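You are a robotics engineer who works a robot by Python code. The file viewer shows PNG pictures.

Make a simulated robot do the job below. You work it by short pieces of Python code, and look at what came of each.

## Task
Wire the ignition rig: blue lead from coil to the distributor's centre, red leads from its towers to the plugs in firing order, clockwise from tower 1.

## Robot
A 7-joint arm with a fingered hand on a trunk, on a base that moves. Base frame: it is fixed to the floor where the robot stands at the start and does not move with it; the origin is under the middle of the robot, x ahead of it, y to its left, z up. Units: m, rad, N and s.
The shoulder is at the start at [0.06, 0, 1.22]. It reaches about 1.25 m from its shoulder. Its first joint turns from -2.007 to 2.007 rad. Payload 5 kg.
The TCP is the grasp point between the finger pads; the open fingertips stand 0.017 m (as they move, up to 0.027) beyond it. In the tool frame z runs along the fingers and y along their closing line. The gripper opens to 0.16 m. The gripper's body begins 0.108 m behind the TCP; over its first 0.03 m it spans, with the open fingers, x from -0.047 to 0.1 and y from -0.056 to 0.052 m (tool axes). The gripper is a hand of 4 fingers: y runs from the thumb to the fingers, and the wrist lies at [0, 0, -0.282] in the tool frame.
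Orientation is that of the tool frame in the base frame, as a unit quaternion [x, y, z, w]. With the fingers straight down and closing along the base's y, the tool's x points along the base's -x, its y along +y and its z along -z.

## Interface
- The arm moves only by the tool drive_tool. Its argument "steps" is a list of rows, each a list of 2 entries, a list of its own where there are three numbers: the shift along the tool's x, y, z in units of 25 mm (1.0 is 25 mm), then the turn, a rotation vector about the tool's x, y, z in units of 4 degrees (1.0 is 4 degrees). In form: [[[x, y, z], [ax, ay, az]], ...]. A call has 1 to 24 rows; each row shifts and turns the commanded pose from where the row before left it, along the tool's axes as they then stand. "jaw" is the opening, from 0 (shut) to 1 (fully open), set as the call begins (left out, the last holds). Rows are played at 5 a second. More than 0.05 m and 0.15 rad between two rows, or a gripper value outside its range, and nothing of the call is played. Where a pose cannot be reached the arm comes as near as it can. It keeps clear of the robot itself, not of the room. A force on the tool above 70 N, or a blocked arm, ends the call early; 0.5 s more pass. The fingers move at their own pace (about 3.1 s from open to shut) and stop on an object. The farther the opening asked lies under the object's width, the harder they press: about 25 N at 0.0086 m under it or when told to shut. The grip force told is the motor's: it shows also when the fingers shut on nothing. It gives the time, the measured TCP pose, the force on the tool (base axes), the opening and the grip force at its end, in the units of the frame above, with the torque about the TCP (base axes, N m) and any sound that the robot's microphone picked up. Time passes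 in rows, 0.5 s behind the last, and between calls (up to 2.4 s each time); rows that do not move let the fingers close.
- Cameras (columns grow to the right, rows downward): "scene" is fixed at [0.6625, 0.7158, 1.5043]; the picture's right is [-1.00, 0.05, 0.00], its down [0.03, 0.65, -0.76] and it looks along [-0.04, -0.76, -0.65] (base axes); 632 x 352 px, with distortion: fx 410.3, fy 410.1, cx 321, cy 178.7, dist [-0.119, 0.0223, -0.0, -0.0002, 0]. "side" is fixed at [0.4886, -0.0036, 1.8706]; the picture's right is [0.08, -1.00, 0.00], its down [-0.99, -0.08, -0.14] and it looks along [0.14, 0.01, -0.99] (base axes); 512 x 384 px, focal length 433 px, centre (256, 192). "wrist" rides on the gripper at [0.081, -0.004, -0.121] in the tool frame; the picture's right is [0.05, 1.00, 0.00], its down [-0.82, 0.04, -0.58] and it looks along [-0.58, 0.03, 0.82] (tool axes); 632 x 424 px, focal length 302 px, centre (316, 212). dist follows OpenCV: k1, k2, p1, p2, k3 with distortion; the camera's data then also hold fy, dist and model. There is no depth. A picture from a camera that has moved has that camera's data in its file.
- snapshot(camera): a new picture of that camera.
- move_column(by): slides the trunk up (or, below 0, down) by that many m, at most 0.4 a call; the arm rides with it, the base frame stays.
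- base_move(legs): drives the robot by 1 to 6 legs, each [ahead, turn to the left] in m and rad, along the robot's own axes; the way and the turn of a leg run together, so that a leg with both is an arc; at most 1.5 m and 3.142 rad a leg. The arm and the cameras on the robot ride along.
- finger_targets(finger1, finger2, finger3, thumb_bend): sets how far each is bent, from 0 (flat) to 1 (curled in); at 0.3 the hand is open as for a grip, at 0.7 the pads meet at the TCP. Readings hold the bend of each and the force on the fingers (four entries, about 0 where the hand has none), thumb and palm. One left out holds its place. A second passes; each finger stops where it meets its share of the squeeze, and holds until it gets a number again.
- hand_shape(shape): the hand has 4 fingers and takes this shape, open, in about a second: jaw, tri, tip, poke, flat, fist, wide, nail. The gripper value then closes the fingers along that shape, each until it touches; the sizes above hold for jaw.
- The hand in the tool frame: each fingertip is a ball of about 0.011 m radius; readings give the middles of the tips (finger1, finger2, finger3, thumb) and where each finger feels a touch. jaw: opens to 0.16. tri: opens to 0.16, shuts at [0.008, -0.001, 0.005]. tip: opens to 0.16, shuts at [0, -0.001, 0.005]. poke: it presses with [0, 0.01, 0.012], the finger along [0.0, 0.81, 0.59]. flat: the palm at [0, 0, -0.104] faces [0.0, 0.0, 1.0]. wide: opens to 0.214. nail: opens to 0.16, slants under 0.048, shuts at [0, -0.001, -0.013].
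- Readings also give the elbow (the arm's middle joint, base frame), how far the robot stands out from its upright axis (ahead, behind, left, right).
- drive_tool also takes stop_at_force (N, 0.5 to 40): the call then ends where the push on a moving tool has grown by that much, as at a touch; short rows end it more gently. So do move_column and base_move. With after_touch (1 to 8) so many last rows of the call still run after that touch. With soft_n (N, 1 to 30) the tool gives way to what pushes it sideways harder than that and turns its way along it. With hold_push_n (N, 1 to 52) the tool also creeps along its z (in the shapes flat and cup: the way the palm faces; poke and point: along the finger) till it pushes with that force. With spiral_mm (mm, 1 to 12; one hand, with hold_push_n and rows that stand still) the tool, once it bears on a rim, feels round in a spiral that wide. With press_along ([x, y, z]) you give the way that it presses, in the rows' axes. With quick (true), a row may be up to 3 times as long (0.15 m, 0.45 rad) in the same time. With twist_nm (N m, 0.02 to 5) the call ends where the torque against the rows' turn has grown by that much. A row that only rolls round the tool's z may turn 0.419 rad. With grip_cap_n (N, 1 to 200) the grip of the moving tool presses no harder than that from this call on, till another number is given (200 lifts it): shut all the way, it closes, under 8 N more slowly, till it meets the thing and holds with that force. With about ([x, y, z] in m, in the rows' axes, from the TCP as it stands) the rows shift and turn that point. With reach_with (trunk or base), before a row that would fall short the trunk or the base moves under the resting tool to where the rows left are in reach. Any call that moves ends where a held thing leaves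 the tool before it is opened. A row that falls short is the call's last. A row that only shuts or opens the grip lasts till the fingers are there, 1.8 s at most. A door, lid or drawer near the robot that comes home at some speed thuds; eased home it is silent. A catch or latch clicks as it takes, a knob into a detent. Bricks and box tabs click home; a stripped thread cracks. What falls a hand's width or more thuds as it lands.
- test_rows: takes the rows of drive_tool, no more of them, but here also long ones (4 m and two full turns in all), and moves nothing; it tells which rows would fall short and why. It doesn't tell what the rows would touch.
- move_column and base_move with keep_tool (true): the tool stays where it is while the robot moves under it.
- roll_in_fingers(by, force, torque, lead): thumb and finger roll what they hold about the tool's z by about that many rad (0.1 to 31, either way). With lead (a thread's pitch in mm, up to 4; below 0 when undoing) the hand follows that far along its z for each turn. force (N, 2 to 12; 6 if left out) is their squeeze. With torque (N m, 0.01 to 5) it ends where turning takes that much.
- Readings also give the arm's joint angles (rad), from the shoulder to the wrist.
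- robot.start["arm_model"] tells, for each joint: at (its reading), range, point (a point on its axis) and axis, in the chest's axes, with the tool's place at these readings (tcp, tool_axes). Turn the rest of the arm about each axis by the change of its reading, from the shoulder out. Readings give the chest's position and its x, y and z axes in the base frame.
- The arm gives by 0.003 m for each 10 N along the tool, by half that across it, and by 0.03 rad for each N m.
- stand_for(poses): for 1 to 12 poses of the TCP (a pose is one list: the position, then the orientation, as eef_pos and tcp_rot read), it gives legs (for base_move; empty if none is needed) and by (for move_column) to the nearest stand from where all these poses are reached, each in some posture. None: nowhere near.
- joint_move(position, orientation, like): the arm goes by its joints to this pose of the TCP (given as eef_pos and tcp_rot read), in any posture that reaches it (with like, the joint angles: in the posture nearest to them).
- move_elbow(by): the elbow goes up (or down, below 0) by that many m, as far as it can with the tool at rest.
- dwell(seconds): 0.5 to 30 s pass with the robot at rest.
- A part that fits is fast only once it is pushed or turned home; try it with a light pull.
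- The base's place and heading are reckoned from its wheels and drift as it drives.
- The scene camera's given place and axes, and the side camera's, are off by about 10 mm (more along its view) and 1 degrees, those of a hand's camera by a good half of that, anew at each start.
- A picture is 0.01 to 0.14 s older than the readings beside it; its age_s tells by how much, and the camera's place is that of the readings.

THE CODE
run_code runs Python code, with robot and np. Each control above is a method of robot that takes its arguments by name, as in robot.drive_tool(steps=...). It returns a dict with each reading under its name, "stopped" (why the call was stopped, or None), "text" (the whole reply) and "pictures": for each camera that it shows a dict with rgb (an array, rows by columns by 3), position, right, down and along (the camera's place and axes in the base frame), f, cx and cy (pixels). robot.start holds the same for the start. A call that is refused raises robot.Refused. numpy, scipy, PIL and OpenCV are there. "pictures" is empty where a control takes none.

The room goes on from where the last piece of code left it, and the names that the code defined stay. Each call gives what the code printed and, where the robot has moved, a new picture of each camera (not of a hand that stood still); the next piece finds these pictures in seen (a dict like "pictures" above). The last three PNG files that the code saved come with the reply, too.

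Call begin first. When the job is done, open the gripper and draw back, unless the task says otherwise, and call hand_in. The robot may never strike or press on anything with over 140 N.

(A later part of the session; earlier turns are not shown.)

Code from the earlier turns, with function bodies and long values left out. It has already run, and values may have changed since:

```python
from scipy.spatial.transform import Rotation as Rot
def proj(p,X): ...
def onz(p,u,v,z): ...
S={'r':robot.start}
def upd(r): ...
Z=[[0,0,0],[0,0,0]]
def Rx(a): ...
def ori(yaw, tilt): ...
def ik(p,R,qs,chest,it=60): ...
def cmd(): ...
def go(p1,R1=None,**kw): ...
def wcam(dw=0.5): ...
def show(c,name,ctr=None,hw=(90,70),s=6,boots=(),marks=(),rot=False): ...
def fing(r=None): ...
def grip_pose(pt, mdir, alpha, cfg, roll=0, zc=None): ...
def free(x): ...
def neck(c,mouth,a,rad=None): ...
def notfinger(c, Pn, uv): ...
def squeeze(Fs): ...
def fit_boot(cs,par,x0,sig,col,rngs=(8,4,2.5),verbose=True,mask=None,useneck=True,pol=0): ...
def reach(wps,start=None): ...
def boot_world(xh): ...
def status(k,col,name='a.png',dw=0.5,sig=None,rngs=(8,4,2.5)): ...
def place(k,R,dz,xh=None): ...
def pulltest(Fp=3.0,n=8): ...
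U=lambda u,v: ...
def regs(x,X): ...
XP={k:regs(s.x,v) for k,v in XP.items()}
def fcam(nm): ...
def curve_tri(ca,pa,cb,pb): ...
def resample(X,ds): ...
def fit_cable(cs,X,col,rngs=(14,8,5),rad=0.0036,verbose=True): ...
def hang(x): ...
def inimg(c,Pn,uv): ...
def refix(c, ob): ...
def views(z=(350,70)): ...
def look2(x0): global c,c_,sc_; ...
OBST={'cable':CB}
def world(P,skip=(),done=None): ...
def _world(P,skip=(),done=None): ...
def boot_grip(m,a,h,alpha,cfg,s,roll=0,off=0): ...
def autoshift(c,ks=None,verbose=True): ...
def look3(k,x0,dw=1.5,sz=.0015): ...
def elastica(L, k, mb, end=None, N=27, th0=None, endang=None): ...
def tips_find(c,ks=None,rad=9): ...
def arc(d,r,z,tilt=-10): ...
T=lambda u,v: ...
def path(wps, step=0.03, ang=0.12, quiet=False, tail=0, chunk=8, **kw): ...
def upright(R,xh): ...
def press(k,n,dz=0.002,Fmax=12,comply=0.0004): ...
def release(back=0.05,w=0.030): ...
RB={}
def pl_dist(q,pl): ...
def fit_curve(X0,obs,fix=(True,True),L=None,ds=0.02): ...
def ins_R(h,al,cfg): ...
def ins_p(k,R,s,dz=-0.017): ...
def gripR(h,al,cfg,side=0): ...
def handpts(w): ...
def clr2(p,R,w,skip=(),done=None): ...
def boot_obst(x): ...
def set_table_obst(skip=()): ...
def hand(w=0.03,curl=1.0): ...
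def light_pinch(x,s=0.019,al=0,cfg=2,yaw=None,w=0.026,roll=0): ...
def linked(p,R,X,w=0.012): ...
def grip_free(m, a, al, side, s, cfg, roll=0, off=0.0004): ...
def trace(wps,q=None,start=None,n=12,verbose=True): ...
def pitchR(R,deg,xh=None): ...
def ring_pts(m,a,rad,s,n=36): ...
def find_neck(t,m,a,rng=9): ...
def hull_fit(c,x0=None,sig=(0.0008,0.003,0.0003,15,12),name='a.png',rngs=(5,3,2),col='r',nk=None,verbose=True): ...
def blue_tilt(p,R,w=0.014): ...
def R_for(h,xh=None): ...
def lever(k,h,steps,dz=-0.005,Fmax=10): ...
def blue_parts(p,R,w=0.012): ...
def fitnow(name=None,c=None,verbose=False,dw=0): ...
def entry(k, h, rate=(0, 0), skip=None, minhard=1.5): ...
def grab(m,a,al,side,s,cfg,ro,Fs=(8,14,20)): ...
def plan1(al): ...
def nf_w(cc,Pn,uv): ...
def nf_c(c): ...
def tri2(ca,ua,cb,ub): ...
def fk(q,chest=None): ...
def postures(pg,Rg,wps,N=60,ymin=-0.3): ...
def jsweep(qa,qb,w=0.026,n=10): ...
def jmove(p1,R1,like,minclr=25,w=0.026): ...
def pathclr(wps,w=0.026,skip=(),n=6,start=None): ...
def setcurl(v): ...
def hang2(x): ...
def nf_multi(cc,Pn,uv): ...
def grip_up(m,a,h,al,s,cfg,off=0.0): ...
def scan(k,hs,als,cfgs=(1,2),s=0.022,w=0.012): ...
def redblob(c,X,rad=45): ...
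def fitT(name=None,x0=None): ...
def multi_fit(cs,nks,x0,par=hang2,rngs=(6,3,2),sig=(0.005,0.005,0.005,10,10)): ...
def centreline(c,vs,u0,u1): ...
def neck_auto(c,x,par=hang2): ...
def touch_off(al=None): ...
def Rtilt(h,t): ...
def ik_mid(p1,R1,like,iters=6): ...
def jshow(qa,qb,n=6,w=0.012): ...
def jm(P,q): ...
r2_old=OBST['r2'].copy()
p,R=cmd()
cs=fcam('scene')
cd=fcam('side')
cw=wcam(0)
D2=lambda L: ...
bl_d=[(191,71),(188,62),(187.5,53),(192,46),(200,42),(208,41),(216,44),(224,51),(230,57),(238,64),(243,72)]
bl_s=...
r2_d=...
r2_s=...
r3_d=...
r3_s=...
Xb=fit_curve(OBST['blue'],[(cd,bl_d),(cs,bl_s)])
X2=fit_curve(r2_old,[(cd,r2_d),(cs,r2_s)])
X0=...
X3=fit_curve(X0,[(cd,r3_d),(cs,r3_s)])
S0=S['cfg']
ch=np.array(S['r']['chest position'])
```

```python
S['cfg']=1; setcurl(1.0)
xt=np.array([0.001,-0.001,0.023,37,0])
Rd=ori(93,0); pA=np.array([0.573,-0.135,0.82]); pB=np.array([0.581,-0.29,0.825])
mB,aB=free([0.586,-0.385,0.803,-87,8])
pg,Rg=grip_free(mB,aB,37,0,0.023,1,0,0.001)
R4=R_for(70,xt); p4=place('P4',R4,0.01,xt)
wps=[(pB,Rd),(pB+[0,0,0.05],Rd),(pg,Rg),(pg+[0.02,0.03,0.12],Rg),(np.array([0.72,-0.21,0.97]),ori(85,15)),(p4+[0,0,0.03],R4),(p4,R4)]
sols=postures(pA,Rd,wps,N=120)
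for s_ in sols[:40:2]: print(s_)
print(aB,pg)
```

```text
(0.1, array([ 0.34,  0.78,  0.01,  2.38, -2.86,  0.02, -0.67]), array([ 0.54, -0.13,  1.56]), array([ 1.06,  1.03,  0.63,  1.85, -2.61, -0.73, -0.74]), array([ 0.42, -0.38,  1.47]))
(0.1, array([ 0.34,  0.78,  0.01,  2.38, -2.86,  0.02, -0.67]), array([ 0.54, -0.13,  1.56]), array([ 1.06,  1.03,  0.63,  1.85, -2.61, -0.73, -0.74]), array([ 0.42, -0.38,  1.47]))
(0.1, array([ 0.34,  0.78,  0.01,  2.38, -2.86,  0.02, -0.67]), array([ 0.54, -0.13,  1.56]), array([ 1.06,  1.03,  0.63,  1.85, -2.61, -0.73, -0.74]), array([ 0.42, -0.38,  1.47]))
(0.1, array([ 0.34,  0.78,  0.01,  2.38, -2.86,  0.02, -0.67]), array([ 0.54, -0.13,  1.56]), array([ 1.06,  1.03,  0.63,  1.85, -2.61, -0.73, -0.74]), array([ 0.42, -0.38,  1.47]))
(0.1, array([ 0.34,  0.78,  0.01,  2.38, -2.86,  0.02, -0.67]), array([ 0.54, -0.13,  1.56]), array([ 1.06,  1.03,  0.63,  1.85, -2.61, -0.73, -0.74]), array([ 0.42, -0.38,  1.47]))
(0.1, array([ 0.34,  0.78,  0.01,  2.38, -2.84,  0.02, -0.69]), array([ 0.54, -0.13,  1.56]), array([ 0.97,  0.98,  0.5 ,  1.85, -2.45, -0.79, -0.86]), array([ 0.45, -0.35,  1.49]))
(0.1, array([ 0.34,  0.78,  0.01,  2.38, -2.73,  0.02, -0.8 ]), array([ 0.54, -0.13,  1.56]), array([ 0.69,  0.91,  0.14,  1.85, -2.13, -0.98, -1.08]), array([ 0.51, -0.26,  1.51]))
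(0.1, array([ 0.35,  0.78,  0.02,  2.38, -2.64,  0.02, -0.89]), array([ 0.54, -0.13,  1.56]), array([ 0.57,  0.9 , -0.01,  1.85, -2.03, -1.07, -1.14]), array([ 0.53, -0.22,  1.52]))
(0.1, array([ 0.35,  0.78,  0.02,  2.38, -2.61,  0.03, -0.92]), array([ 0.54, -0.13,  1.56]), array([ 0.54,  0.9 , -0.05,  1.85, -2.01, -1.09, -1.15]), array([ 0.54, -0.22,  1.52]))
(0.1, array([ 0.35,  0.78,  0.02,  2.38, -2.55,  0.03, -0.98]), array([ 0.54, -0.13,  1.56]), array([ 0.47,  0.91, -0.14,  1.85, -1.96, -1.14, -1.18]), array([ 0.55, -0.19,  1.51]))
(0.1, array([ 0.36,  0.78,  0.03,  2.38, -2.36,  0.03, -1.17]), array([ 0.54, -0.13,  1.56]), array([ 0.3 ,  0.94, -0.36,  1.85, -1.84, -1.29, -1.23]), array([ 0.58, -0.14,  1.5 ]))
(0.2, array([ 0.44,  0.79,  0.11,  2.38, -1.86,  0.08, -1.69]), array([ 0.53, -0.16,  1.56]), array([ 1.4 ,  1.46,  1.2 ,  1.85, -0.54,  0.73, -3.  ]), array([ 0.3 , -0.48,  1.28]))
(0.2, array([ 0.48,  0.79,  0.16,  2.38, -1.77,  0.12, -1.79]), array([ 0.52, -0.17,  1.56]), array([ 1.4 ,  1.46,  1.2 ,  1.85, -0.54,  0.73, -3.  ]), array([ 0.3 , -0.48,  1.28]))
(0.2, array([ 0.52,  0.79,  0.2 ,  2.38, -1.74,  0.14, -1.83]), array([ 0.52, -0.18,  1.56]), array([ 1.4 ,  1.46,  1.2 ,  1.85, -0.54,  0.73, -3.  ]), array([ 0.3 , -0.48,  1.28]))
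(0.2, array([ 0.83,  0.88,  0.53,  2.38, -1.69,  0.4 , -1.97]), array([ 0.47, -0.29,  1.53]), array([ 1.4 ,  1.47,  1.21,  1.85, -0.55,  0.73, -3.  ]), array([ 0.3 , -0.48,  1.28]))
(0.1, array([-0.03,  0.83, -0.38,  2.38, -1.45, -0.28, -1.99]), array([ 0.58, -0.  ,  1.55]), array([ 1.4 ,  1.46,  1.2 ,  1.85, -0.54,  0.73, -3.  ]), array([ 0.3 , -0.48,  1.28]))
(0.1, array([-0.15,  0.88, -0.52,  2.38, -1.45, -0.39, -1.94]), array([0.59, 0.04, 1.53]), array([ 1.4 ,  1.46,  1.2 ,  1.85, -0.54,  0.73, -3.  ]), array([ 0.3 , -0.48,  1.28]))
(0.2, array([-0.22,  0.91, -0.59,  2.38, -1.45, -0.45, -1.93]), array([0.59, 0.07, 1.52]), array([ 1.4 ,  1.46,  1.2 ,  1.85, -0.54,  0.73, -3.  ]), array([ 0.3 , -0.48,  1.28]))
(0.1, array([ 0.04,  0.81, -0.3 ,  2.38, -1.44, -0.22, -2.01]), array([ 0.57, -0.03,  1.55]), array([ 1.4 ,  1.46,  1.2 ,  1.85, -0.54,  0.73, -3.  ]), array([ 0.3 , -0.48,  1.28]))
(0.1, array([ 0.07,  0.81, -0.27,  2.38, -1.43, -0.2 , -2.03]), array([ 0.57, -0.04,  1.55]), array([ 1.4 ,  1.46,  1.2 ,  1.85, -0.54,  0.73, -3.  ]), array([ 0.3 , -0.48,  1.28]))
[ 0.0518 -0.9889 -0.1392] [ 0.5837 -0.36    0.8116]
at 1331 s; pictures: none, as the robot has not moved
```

```python
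def jsw(qa,qb,w=0.03,n=12):
    L=[]; so=0
    for t in np.linspace(0,1,n+1)[1:]:
        q=np.array(qa)*(1-t)+np.array(qb)*t; p_,R_,P_,_=fk(q); L.append(clr2(p_,R_,w)); so=max(so,-(P_[3:,1].min())+0.08)
    return min(l[0] for l in L),min(l[1] for l in L),round(so,2)
def jgo(p1,R1,like,w=0.03,minh=20,mins=10):
    q,e=ik_mid(np.array(p1),R1,like); sw=jsw(S['r']['joint angles'],q,w); print(q.round(2),round(e,4),sw)
    if e>1e-3 or sw[0][0]<minh or sw[1][0]<mins or sw[2]>0.48: print('not moved'); return False
    try: jm((np.array(p1),R1),q); return True
    except robot.Refused as ex: print('refused',ex); return False
ok=jgo([0.74,-0.14,1.15],ori(225,-25),[0.4,0.5,0,1.9,0.7,0.8,0.1])
if ok: ok=jgo([0.64,-0.15,1.06],ori(160,-8),[0.35,0.5,0,2.2,0.7,0.3,1.0])
if ok: ok=jgo([0.575,-0.135,0.92],ori(93,0),[0.34,0.6,0,2.38,0.7,0.1,2.05])
```

```text
[ 0.44  0.27  0.    2.11  0.65  0.72 -0.14] 0.0 ((99, '', ''), (90.5, 'ttip', 'r2'), np.float64(0.37))
pos [0.7409, -0.1413, 1.1501] q [0.902, 0.374, 0.201, -0.083] F [0.5, -0.3, -0.5] T [-0.03, 0.02, 0.02] open 0.0295 ff 0.0 stop None t 1334.8
   [0.433, 0.272, -0.009, 2.105, 0.654, 0.721, -0.145] [0.3415, -0.0736, 1.7073] [0.742, 0.31, 0.35, 0.35]
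[ 0.23  0.26 -0.09  2.34  0.05  0.41  1.56] 0.0 ((99, '', ''), (99, '', ''), np.float64(0.3))
pos [0.6396, -0.1511, 1.0598] q [0.982, -0.174, 0.067, 0.011] F [-0.5, 0.7, 0.6] T [-0.01, -0.01, -0.03] open 0.0295 ff 0.2 stop None t 1338.6
   [0.236, 0.257, -0.087, 2.337, 0.051, 0.414, 1.555] [0.3429, -0.0422, 1.71] [0.606, 0.31, 0.35, 0.35]
[ 0.16  0.54 -0.19  2.42  0.48  0.21  2.29] 0.0 ((99, '', ''), (99, '', ''), np.float64(0.22))
pos [0.5763, -0.1357, 0.9186] q [0.724, -0.69, 0.0, 0.0] F [0.9, 0.0, 0.9] T [0.0, 0.02, 0.01] open 0.0295 ff 0.0 stop None t 1340.8
   [0.15, 0.539, -0.197, 2.424, 0.503, 0.209, 2.279] [0.4702, -0.0509, 1.6456] [0.537, 0.31, 0.35, 0.35]
at 1341 s; pictures: scene, wrist, side
```

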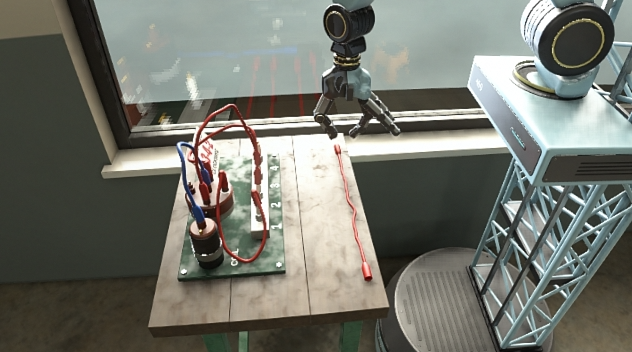

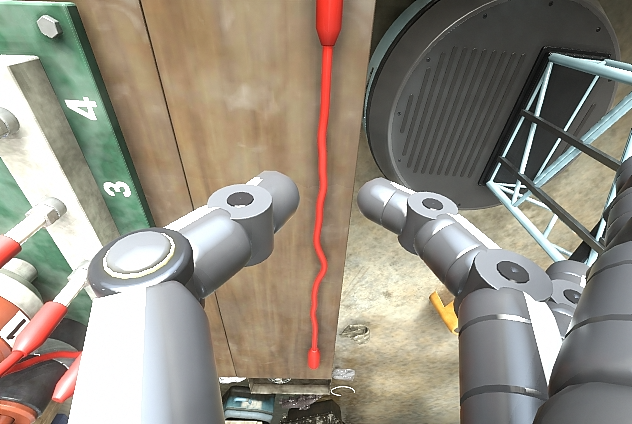

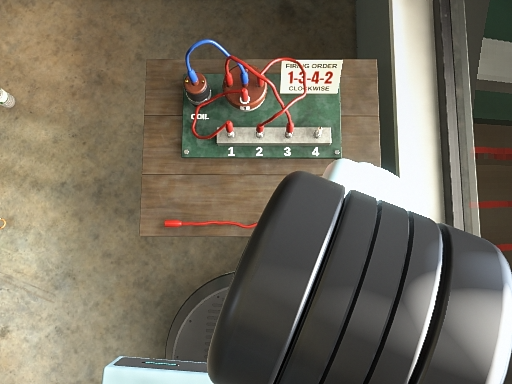

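```python
c=wcam(0); L=centreline(c,range(50,340,12),300,345); X4=np.array([onz(c,u,v,0.8036) for u,v in L]); print(X4.round(4))
j=np.argsort(X4[:,1]); yc=-0.132; xc=np.interp(yc,X4[j,1],X4[j,0]); print(xc)
pg,Rg=grip_pose(np.array([xc,yc]),-87,0,1); print(pg,Rot.from_matrix(Rg@cmd()[1].T).magnitude())
upd(robot.drive_tool(steps=[Z]*3,jaw=0.020/0.16,grip_cap_n=200))
go(pg+[0,0,0.03],Rg,step=0.02); c=wcam(0); L=centreline(c,range(90,260,10),305,345); X4b=np.array([onz(c,u,v,0.8036) for u,v in L]); print(X4b.round(4)); fing()
```

```text
[[ 0.5793 -0.1854  0.8036]
 [ 0.5788 -0.178   0.8036]
 [ 0.5783 -0.1701  0.8036]
 [ 0.5777 -0.162   0.8036]
 [ 0.5775 -0.1534  0.8036]
 [ 0.5765 -0.1445  0.8036]
 [ 0.5771 -0.135   0.8036]
 [ 0.5768 -0.1252  0.8036]
 [ 0.5758 -0.1149  0.8036]
 [ 0.5742 -0.1042  0.8036]
 [ 0.573  -0.0928  0.8036]
 [ 0.5709 -0.0809  0.8036]
 [ 0.5704 -0.0681  0.8036]
 [ 0.5718 -0.0545  0.8036]
 [ 0.5709 -0.0402  0.8036]
 [ 0.5709 -0.0251  0.8036]
 [ 0.5699 -0.009   0.8036]
 [ 0.5646  0.0077  0.8036]
 [ 0.5584  0.0254  0.8036]
 [ 0.5625  0.0454  0.8036]
 [ 0.5645  0.0666  0.8036]
 [ 0.5637  0.0892  0.8036]
 [ 0.5635  0.1135  0.8036]
 [ 0.5579  0.1392  0.8036]
 [ 0.556   0.1675  0.8036]]
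0.5769933670643866
[ 0.576  -0.1321  0.8183] 0.004278619247750588
pos [0.575, -0.1316, 0.8498] q [0.727, -0.686, 0.0, 0.002] F [0.4, 1.1, -0.3] T [-0.03, -0.01, 0.04] open 0.0198 ff 0.0 stop None t 1343.8
  err mm [-1.   0.5  1.5] deg [-0.17  0.16  0.32] q [0.283, 0.703, -0.038, 2.402, 0.56, 0.044, 2.211] elbow [0.5206, -0.099, 1.5896]
[[ 0.578  -0.173   0.8036]
 [ 0.5776 -0.168   0.8036]
 [ 0.5775 -0.1627  0.8036]
 [ 0.5771 -0.1573  0.8036]
 [ 0.5766 -0.1516  0.8036]
 [ 0.5765 -0.1457  0.8036]
 [ 0.5766 -0.1395  0.8036]
 [ 0.5765 -0.1331  0.8036]
 [ 0.5766 -0.1263  0.8036]
 [ 0.5761 -0.1193  0.8036]
 [ 0.575  -0.1121  0.8036]
 [ 0.5738 -0.1045  0.8036]
 [ 0.5729 -0.0965  0.8036]
 [ 0.5719 -0.0881  0.8036]
 [ 0.5702 -0.0794  0.8036]
 [ 0.5706 -0.07    0.8036]
 [ 0.5713 -0.06    0.8036]]
  tips [-0.0002, 0.02, 0.0068] [0.0002, -0.0219, 0.0043] ff [0.0, 0.0, 0.0, 0.0, 0.1, 0.1] touch None mF None open 0.0198 grip 0.0
at 1344 s; pictures: scene, wrist, side
```

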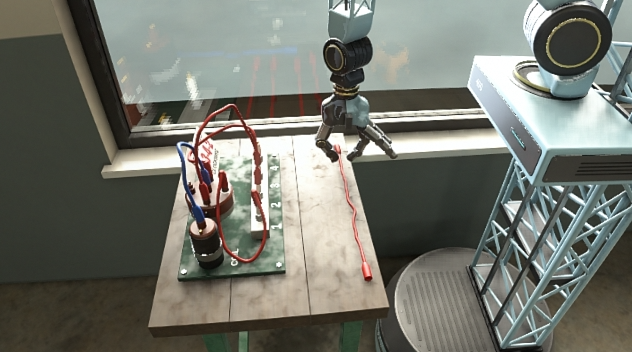

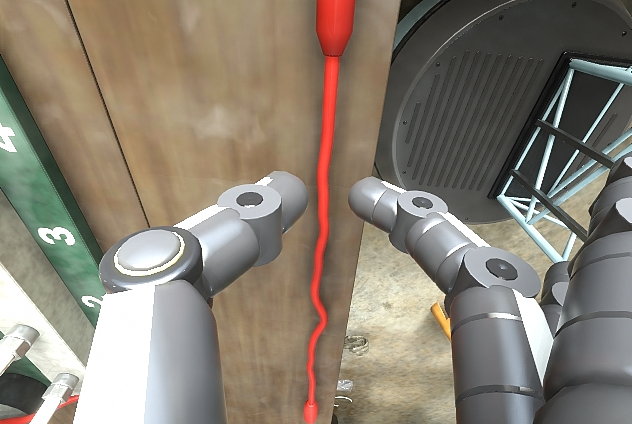

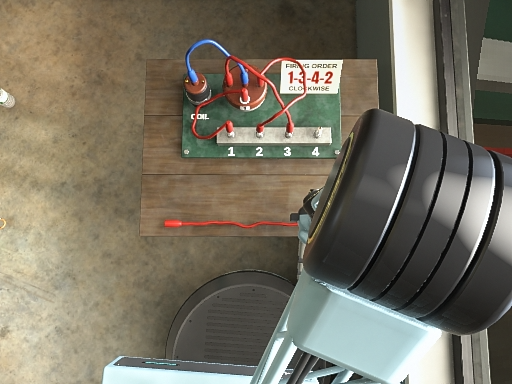

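```python
pg[0]-=0.0004
go(pg+[0,0,0.004],Rg,step=0.006,quiet=True,stop_at_force=3)
r=go(pg+[0,0,-0.004],Rg,step=0.001,stop_at_force=2,quiet=True)
z0=cmd()[0][2]; S['cmd']=(np.r_[pg[:2],z0],Rg); print('touch dz mm',round((z0-pg[2])*1000,1),r.get('touch'))
r=upd(robot.drive_tool(steps=[Z]*8,jaw=0,grip_cap_n=12)); fing()
p,R=cmd(); go(p+[0,0,0.005],R,step=0.002,quiet=True); fing()
p,R=cmd(); go(p+[0.004,-0.04,0],R,step=0.01); fing()
```

```text
>> ["stopped in row 7: the force on the tool changed by as much as was asked; the commanded pose now lies on the row's line, as far along as the tool got"]
touch dz mm 1.3 [None, [-0.0015, 0.0172, 0.0187], None, None]
  tips [0.0005, 0.0063, 0.0073] [0.0007, -0.0111, 0.0044] ff [0.0, 1.3, 0.0, 0.0, 2.7, 0.1] touch [None, [-0.0006, 0.0029, 0.0155], None, [-0.0014, -0.0117, 0.0194]] mF [0.44, 0.01, 2.68] open 0.0003 grip 11.8
  tips [0.0004, 0.0068, 0.0076] [0.0007, -0.0111, 0.0044] ff [0.0, 0.0, 0.0, 0.1, 0.0, 0.0] touch None mF None open 0.0003 grip 11.7
pos [0.5793, -0.1711, 0.8231] q [0.727, -0.687, 0.0, 0.002] F [-0.1, -0.8, 0.1] T [0.02, 0.03, -0.01] open 0.0003 ff 11.7 stop None t 1352.1
  err mm [ 0.1  0.5 -0.9] deg [-0.1   0.16  0.14] q [0.38, 0.773, -0.026, 2.342, 0.539, 0.031, 2.147] elbow [0.5265, -0.1413, 1.5664]
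  tips [0.0004, 0.0068, 0.0076] [0.0007, -0.0111, 0.0044] ff [0.1, 0.0, 0.0, 0.0, 0.1, 0.0] touch None mF None open 0.0003 grip 11.7
at 1352 s; pictures: scene, wrist, side
```

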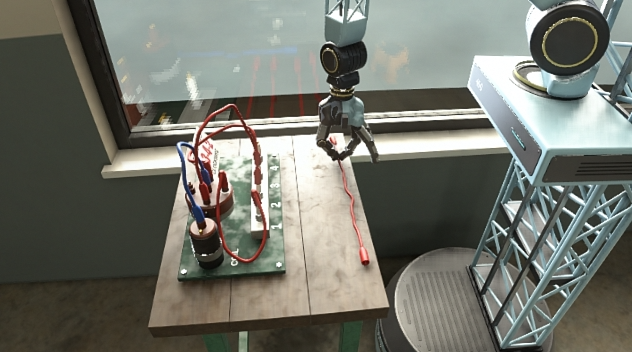

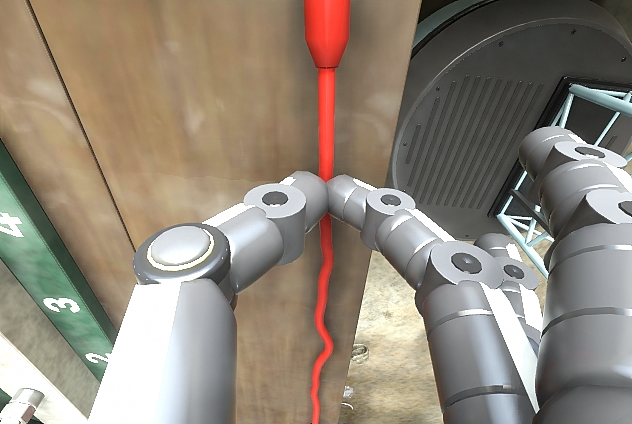

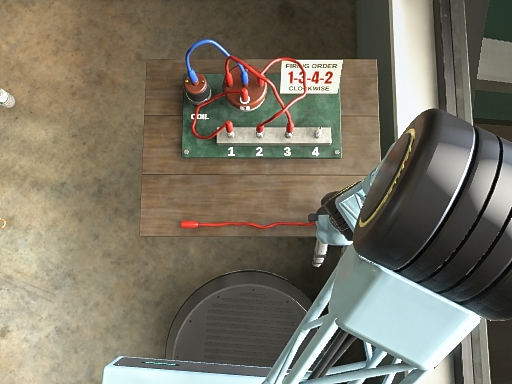

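```python
p,R=cmd(); 
r=path([(np.array([0.597,-0.283,0.824]),R)],step=0.012); 
r=go(np.array([0.597,-0.283,0.8205]),R,step=0.002,stop_at_force=2,quiet=True); fing()
c0=wcam(0); show(c0,'/tmp/a.png',ctr=(316,130),hw=(140,130),s=3)
upd(robot.drive_tool(steps=[Z]*6,jaw=0.03/0.16,grip_cap_n=200)); fing()
p,R=cmd(); go(p+[0,0,0.03],R,step=0.008)
upd(robot.dwell(seconds=1.5))
cs=fcam('scene'); show(cs,'/tmp/b.png',ctr=(335,135),hw=(50,40),s=9)
```

```text
pos [0.5977, -0.2823, 0.8248] q [0.727, -0.687, 0.0, 0.002] F [1.1, -0.5, -0.5] T [0.0, 0.02, 0.02] open 0.0003 ff 12.2 stop None t 1355.1
  err mm [0.7 0.7 0.8] deg [-0.06  0.1   0.09] q [0.49, 0.805, -0.115, 2.183, 0.482, 0.176, 2.039] elbow [0.5224, -0.1866, 1.5554]
  tips [0.0004, 0.0068, 0.0076] [0.0007, -0.0111, 0.0044] ff [0.0, 0.0, 0.1, 0.1, 0.0, 0.1] touch None mF None open 0.0003 grip 11.7
/tmp/a.png origin 176 0 scale 3
  tips [0.0005, 0.0267, 0.0064] [-0.0005, -0.0275, 0.0039] ff [0.0, 0.0, 0.0, 0.0, 0.1, 0.0] touch None mF [0.05, 0.07, -0.05] open 0.0314 grip 0.1
pos [0.5974, -0.2829, 0.8506] q [0.725, -0.689, -0.001, -0.002] F [0.2, 0.4, -0.7] T [0.04, -0.01, -0.01] open 0.0314 ff 0.0 stop None t 1359.3
  err mm [ 0.5 -0.5  0.5] deg [ 0.34 -0.14 -0.31] q [0.478, 0.752, -0.133, 2.196, 0.443, 0.22, 2.08] elbow [0.5065, -0.1782, 1.5742]
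/tmp/b.png origin 285 95 scale 9
at 1361 s; pictures: scene, wrist, side, a.png, b.png
```

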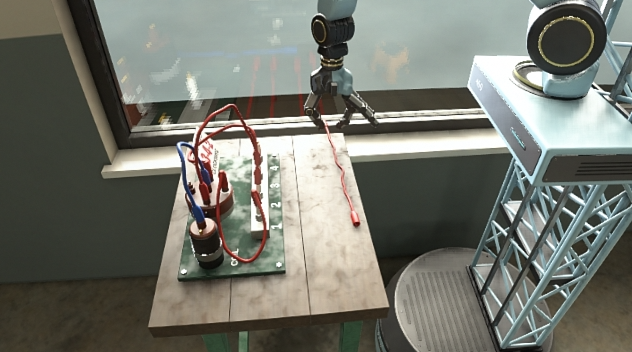

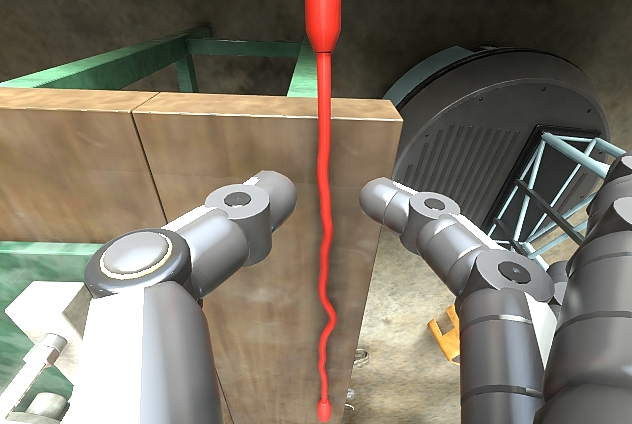

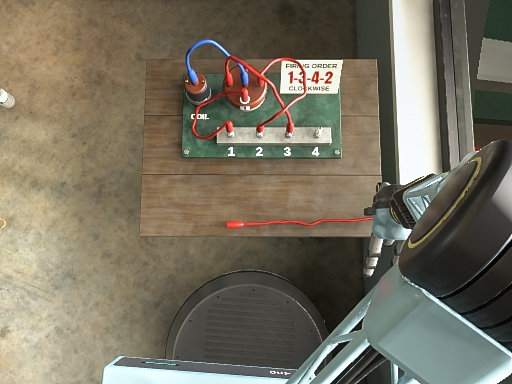

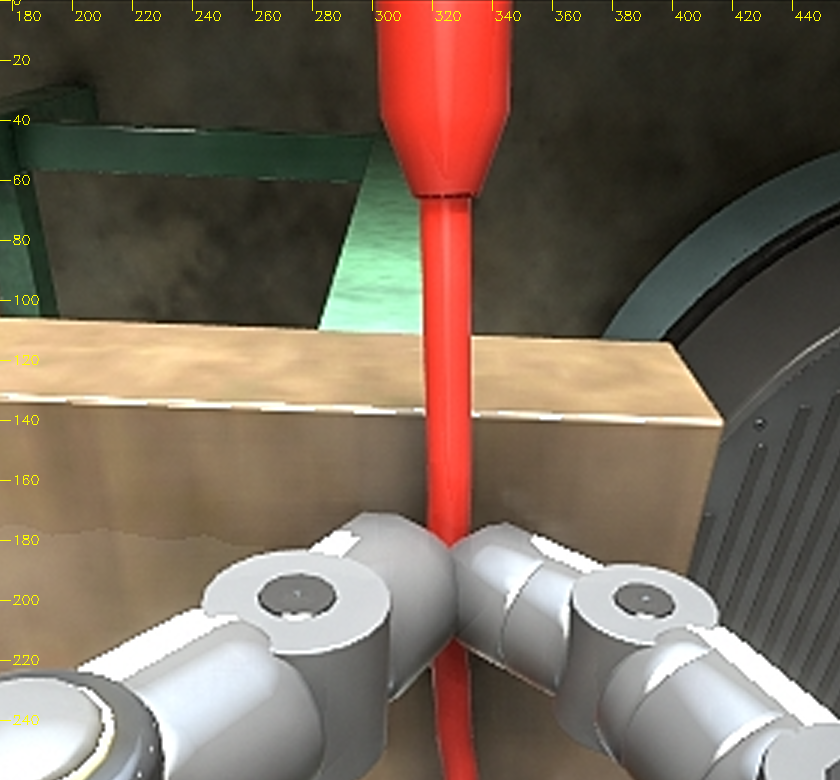

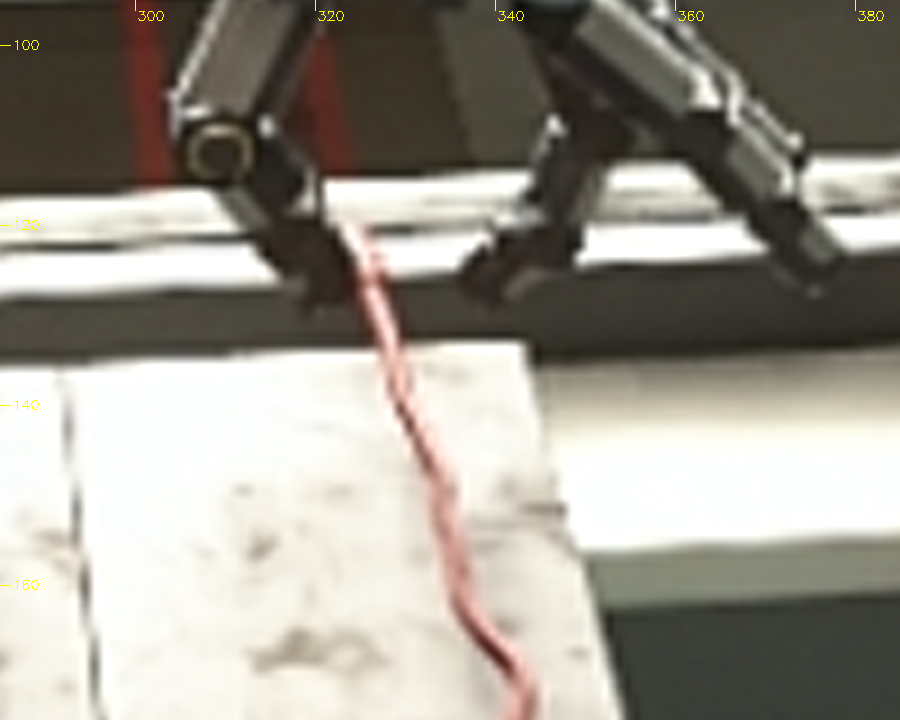

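```python
c1=wcam(0); nk=onz(c1,323.3,52,0.802); print(nk)
x0=np.array([nk[0]+0.002,nk[1]-0.04,0.80,-87,3]); m,a=free(x0)
pg,Rg=grip_free(m,a,37,0,0.023,1,0,0.001)
pv=pg+[0,0.02,0.075]; pp=pg-Rg[:,2]*0.035
wps=[(pv,ori(93,-25)),(pp,Rg)]; pathclr(wps,0.03); trace(wps+[(pg,Rg)])
go(*wps[0],step=0.02); c2=wcam(0.5)
go(*wps[1],step=0.015); c3=wcam(0.5)
x=fit_boot([c1,c2,c3],free,x0,[0.005,0.005,0.008,6,8],'r',mask=nf_multi,rngs=(12,6,3))
m,a=free(x)
for c_,n_ in ((c2,'a'),(c3,'b')): show(c_,f'/tmp/{n_}.png',ctr=proj(c_,m-a*0.02),hw=(60,60),s=7,boots=[(m,a)])
show(c1,'/tmp/c.png',ctr=(323,50),hw=(60,50),s=7,boots=[(m,a)])
```

```text
[ 0.6051 -0.3405  0.802 ]
    ((35.8, 'ttip', 'table'), (99, '', ''))
    ((32.9, 'ttip', 'table'), (99, '', ''))
   [ 0.6  -0.33  0.88] q [ 0.01  0.8  -0.53  2.28  0.5  -0.06  2.23] elbow [ 0.56 -0.03  1.56] err 0.0
   [ 0.6  -0.34  0.84] q [-0.1   0.98 -0.54  2.28  0.6  -0.23  2.3 ] elbow [0.61 0.02 1.49] err 0.1
   [ 0.6  -0.35  0.81] q [-0.03  1.03 -0.5   2.23  0.58 -0.27  2.3 ] elbow [ 0.63 -0.01  1.46] err 0.1
pos [0.6041, -0.3357, 0.8802] q [0.709, -0.673, 0.157, 0.143] F [-0.7, 0.1, -0.1] T [0.03, -0.02, 0.02] open 0.0314 ff 0.0 stop None t 1362.0
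  err mm [-0.7 -0.8 -1.1] deg [ 0.52 -0.46  0.09] q [0.031, 0.796, -0.506, 2.279, 0.506, -0.066, 2.215] elbow [0.5624, -0.0329, 1.5585]
pos [0.6034, -0.335, 0.8352] q [0.693, -0.659, 0.211, 0.203] F [0.5, 0.1, -0.9] T [0.01, 0.0, -0.01] open 0.0314 ff 0.2 stop None t 1363.8
  err mm [-0.3  0.4 -0.2] deg [-0.06  0.18 -0.18] q [-0.115, 0.984, -0.557, 2.272, 0.59, -0.222, 2.318] elbow [0.6168, 0.0286, 1.4839]
fit [  0.6096  -0.3785   0.7917 -83.074   14.2509] n [23, 32, 32] [11, 11, 11] med px 0.27
/tmp/a.png origin 261 93 scale 7
/tmp/b.png origin 261 104 scale 7
/tmp/c.png origin 263 0 scale 7
at 1364 s; pictures: scene, wrist, side, a.png, b.png, c.png
```

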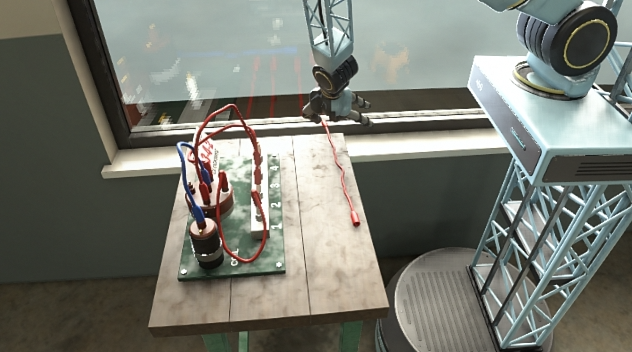

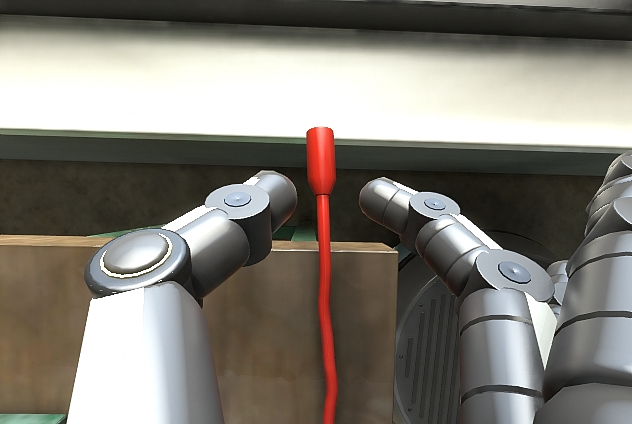

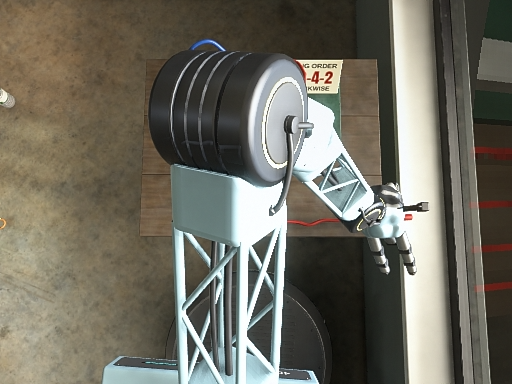

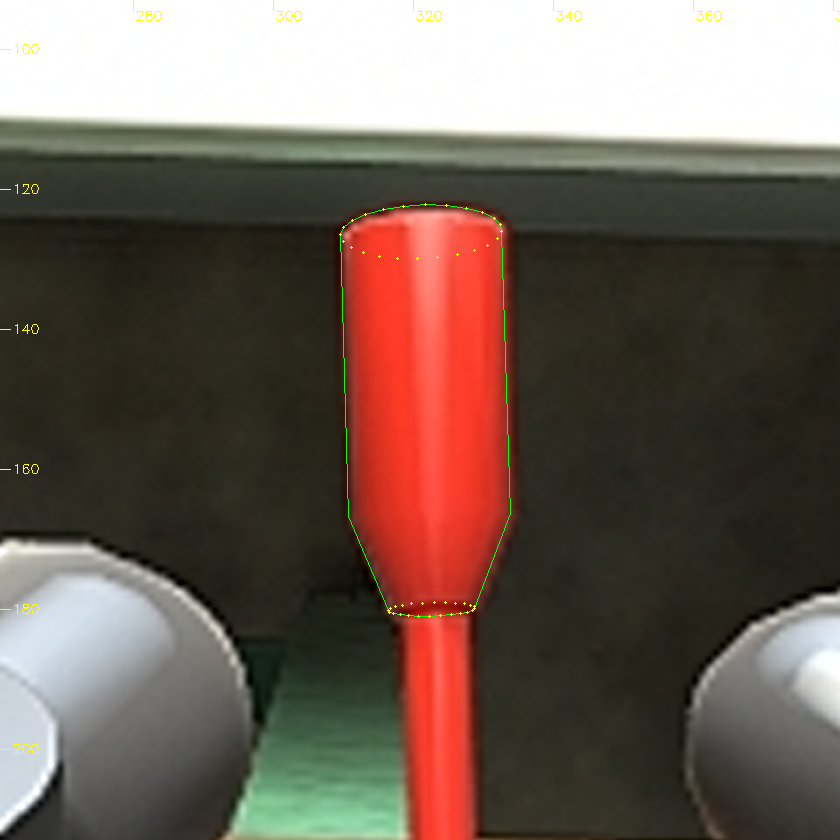

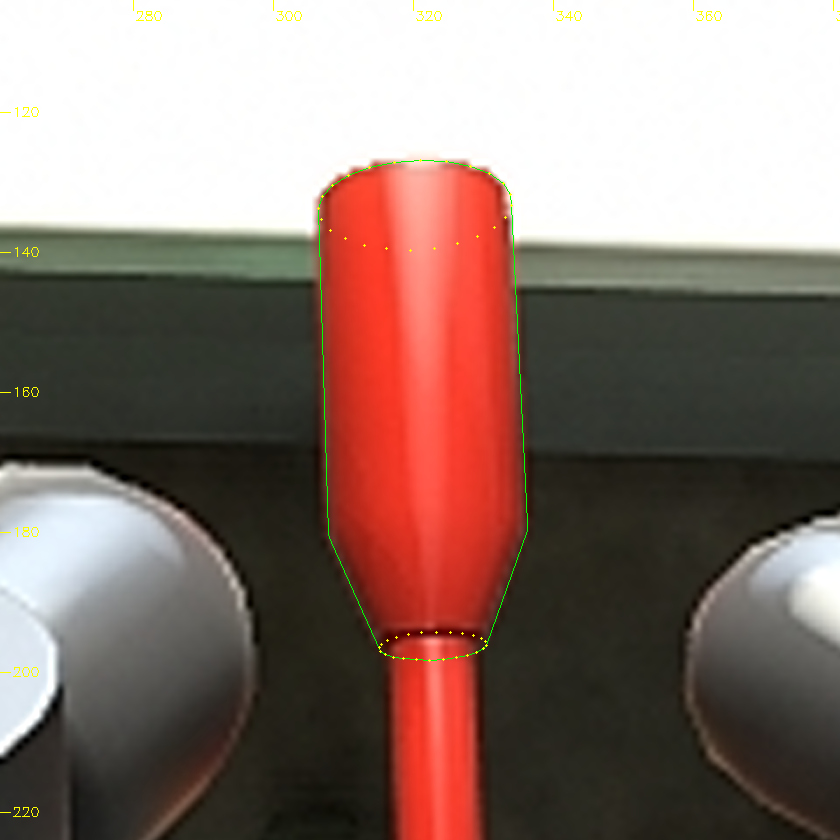

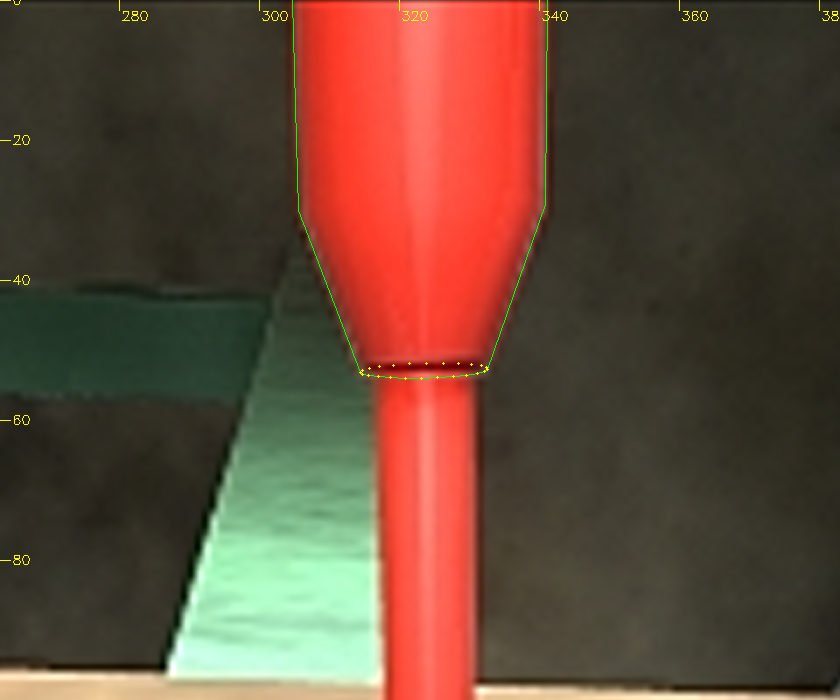

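```python
x4=x.copy(); m,a=free(x4)
xt=np.array([0.001,-0.001,0.023,43,0]); S['xh']=xt.copy()
pg,Rg=grip_free(m,a,43,0,0.023,1,0,0.001)
R4=R_for(65,xt); p4=place('P4',R4,0.012,xt)
wps=[(pg,Rg),(pg+[0.02,0.02,0.07],Rg),(np.array([0.71,-0.23,0.95]),ori(82,10)),(p4+[-0.01,-0.01,0.015],R4),(p4,R4)]
pathclr(wps,0.012,skip=('P4',)); trace(wps)
q=np.array(S['r']['joint angles'])
for P in wps:
    q,e=ik_mid(*P,q); print(q.round(2),e,fk(q)[2][3].round(2))
print(S['r']['joint angles'],pg,p4)
```

```text
((28.2, 'thumb', 'table'), (99, '', ''))
    ((30.2, 'f3', 'table'), (99, '', ''))
    ((57.6, 'f3', 'table'), (99, '', ''))
    ((58.0, 'ftip', 'P3'), (62.2, 'ftip', 'r2'))
    ((44.3, 'ftip', 'P3'), (47.1, 'ftip', 'r2'))
   [ 0.61 -0.35  0.8 ] q [ 0.1   0.98 -0.42  2.23  0.42 -0.26  2.29] elbow [ 0.61 -0.06  1.48] err 0.2
   [ 0.63 -0.33  0.87] q [-0.05  0.86 -0.55  2.26  0.47 -0.12  2.26] elbow [ 0.58 -0.    1.54] err 0.2
   [ 0.71 -0.23  0.95] q [ 0.24  0.67 -0.31  2.    0.61  0.65  2.28] elbow [ 0.51 -0.09  1.6 ] err 0.2
   [ 0.78 -0.14  0.95] q [0.59 0.8  0.02 1.94 1.1  0.93 2.07] elbow [ 0.5  -0.21  1.55] err 0.2
   [ 0.79 -0.13  0.94] q [0.58 0.83 0.03 1.93 1.12 0.91 2.07] elbow [ 0.51 -0.22  1.54] err 0.2
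[ 0.21  0.94 -0.3   2.23  0.68 -0.32  1.98] 1.4894341773122033e-06 [ 0.6 -0.1  1.5]
[ 0.18  0.78 -0.29  2.26  1.1  -0.27  1.54] 0.00018786773816952833 [ 0.55 -0.08  1.56]
[ 0.32  0.65 -0.2   2.    0.51  0.62  2.36] 7.642325286835014e-05 [ 0.5  -0.12  1.61]
[0.61 0.8  0.04 1.94 1.09 0.92 2.08] 7.774561146334611e-07 [ 0.5  -0.22  1.55]
[0.56 0.83 0.01 1.93 1.14 0.92 2.06] 2.0710828072603143e-05 [ 0.52 -0.21  1.54]
[-0.115, 0.984, -0.557, 2.274, 0.59, -0.222, 2.318] [ 0.6057 -0.3544  0.8027] [ 0.7867 -0.1327  0.9389]
at 1364 s; pictures: none, as the robot has not moved
```

```python
upd(robot.drive_tool(steps=[Z]*2,jaw=0.026/0.16,grip_cap_n=200))
path([(pg-Rg[:,2]*0.025,Rg),(pg,Rg)],step=0.008,stop_at_force=3,tail=2)
c4=wcam(0.5)
x=fit_boot([c2,c3,c4],free,x4,[0.003,0.003,0.003,4,4],'r',mask=nf_multi,rngs=(6,4,2.5)); m,a=free(x)
show(c4,'/tmp/a.png',ctr=proj(c4,m-a*0.02),hw=(60,60),s=7,boots=[(m,a)])
pg2,Rg2=grip_free(m,a,43,0,0.023,1,0,0.001); print((pg2-cmd()[0])*1000,np.degrees(Rot.from_matrix(Rg2@cmd()[1].T).as_rotvec()))
```

```text
pos [0.6048, -0.3533, 0.8017] q [0.725, -0.642, 0.187, 0.163] F [-0.3, 0.2, 0.7] T [0.0, -0.02, -0.01] open 0.0255 ff 0.1 stop None t 1367.5
  err mm [-0.9  1.1 -1. ] deg [ 0.04 -0.21  0.08] q [0.108, 0.976, -0.412, 2.232, 0.436, -0.274, 2.278] elbow [0.6108, -0.0653, 1.4843]
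fit [  0.6098  -0.3789   0.7913 -82.6684  13.    ] n [32, 32, 32] [11, 11, 11] med px 0.27
/tmp/a.png origin 264 132 scale 7
[ 0.3942 -0.6228 -0.5422] [-1.2573 -0.0707  0.3734]
at 1368 s; pictures: scene, wrist, side, a.png
```

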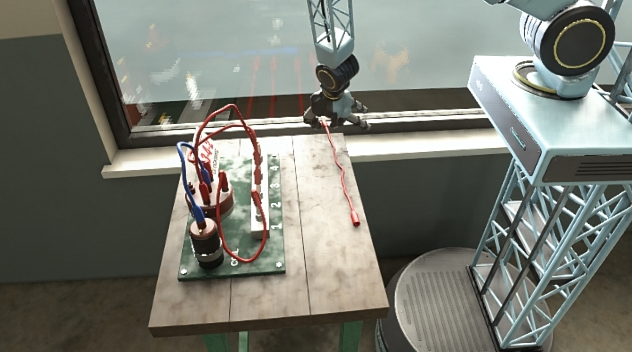

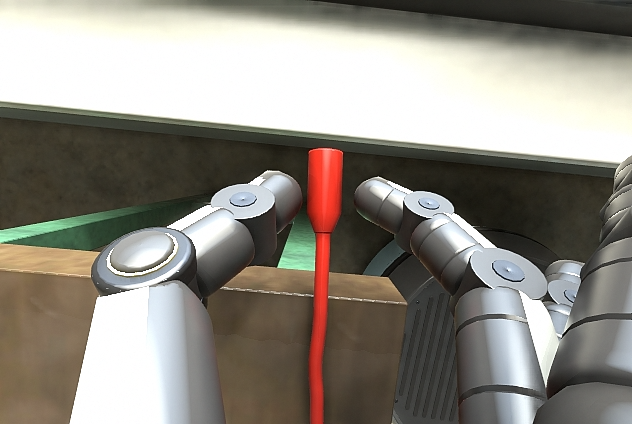

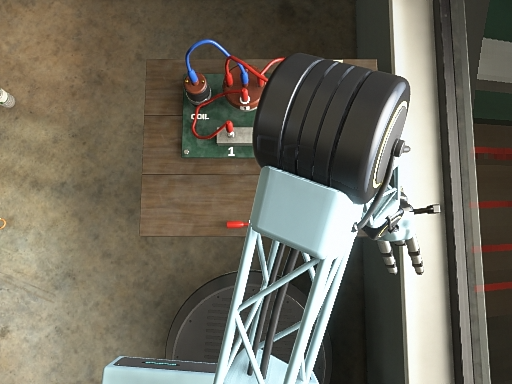

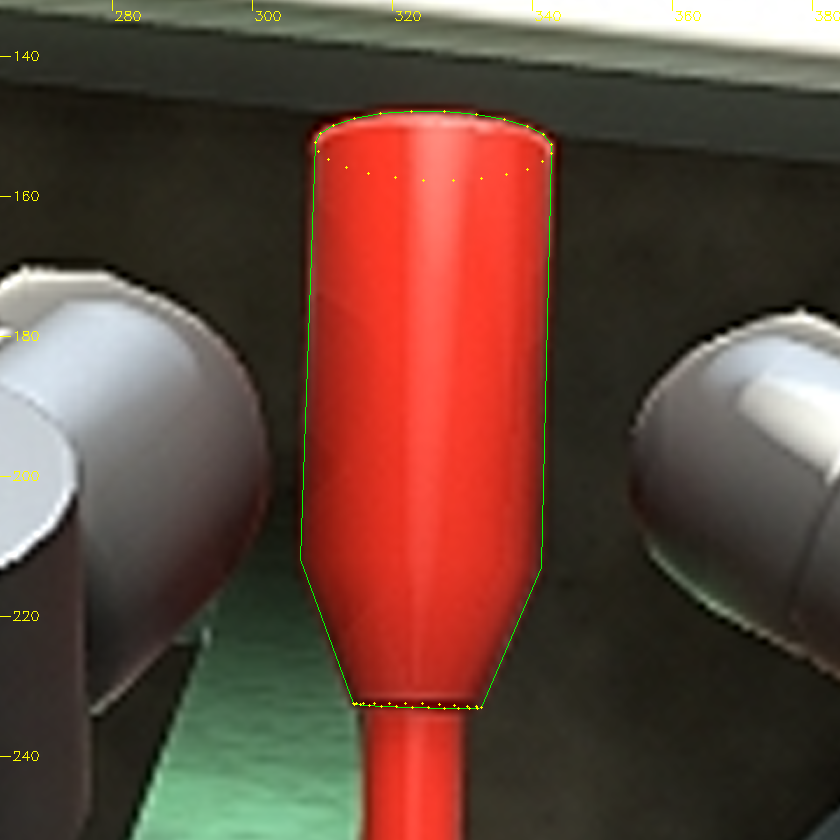

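```python
go(pg2+[0.0006,0,0],Rg2,step=0.002,ang=0.03,tail=1,quiet=True)
r=upd(robot.drive_tool(steps=[Z]*7,jaw=0,grip_cap_n=3)); fing()
gap=r['fingertips'][1][1]-r['fingertips'][3][1]; off=touch_off(); print('gap',gap,'off',off)
if off is not None and abs(off)<2.5 and gap>0.034:
    squeeze((8,14,20)); print('off',touch_off())
x=fitT('/tmp/a.png')
```

```text
tips [-0.0001, 0.0156, 0.0062] [-0.0003, -0.0198, 0.0045] ff [0.0, 2.5, 0.0, 0.0, 2.4, 0.0] touch [None, [0.0003, 0.0068, 0.0058], None, [0.0005, -0.0092, 0.005]] mF [0.06, -0.22, -0.18] open 0.0139 grip 3.5
gap 0.0354 off -0.7
  tips [-0.0002, 0.0151, 0.0059] [0.0001, -0.0184, 0.0027] ff [0.1, 17.4, 0.1, 0.1, 17.5, 0.1] touch [None, [-0.0005, 0.0076, 0.0054], None, [-0.0006, -0.0084, 0.0024]] mF [0.1, -0.06, -0.07] open 0.0136 grip 19.6
off 0.1
/tmp/a.png origin 236 130 scale 6
t 1374.5 xh [ 0.0002 -0.0004  0.0223 40.8423  0.9363]
at 1375 s; pictures: scene, wrist, side, a.png
```

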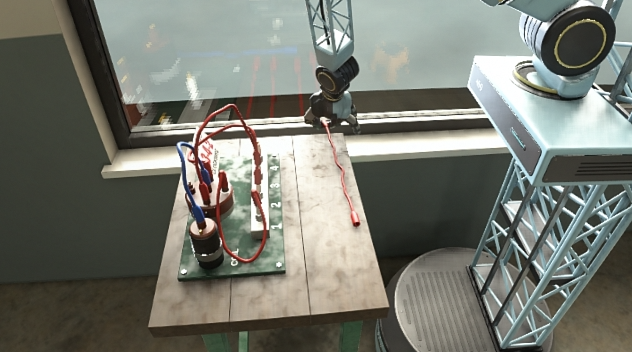

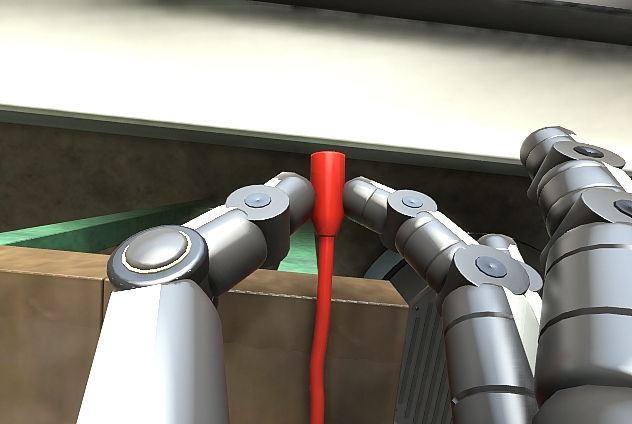

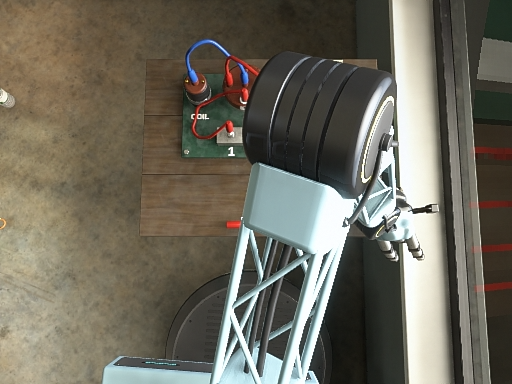

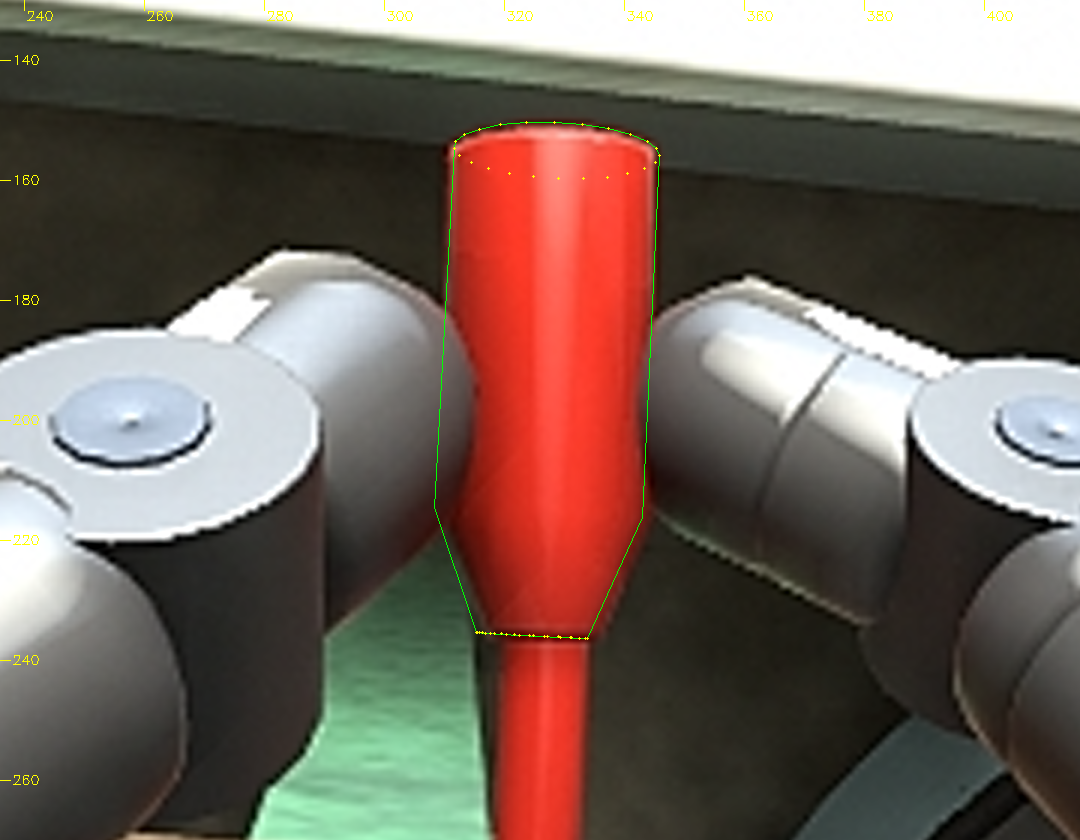

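```python
x=S['xh'].copy(); xt=x.copy(); xt[3]-=4
R4=R_for(65,xt); p4=place('P4',R4,0.022,xt); p,R=cmd()
wps=[(p+[0.03,0.01,0.07],R),(np.array([0.73,-0.24,0.955]),ori(82,10)),(p4,R4)]
r=path(wps,step=0.035,ang=0.12,chunk=24); fing()
x=fitnow('/tmp/a.png'); x=fitT('/tmp/a.png'); print(touch_off())
cs=fcam('scene'); show(cs,'/tmp/b.png',ctr=(275,150),hw=(80,70),s=6,boots=[boot_world(x)],marks=[XP['P4']])
```

```text
pos [0.7902, -0.1324, 0.948] q [-0.482, 0.755, 0.233, 0.379] F [0.4, -0.6, -0.7] T [0.05, -0.03, 0.05] open 0.0135 ff 19.5 stop None t 1378.5
  err mm [2.8 0.2 0.2] deg [-0.24  0.29 -0.28] q [0.595, 0.853, 0.021, 1.92, 1.183, 1.004, 1.993] elbow [0.5142, -0.2279, 1.5342]
  tips [-0.0002, 0.0151, 0.0059] [0.0001, -0.0184, 0.0027] ff [0.0, 17.5, 0.1, 0.0, 17.8, 0.0] touch [None, [0.0012, 0.0078, 0.0046], None, [-0.0002, -0.0093, 0.0037]] mF None open 0.0135 grip 19.5
/tmp/a.png origin 236 130 scale 6
t 1378.5 xh [ 0.     -0.0006  0.022  38.7615 -2.5144]
/tmp/a.png origin 236 130 scale 6
t 1378.5 xh [ 0.0002 -0.0005  0.0221 38.0321 -2.9533]
-0.8
/tmp/b.png origin 195 80 scale 6
at 1381 s; pictures: scene, wrist, side, a.png, b.png
```

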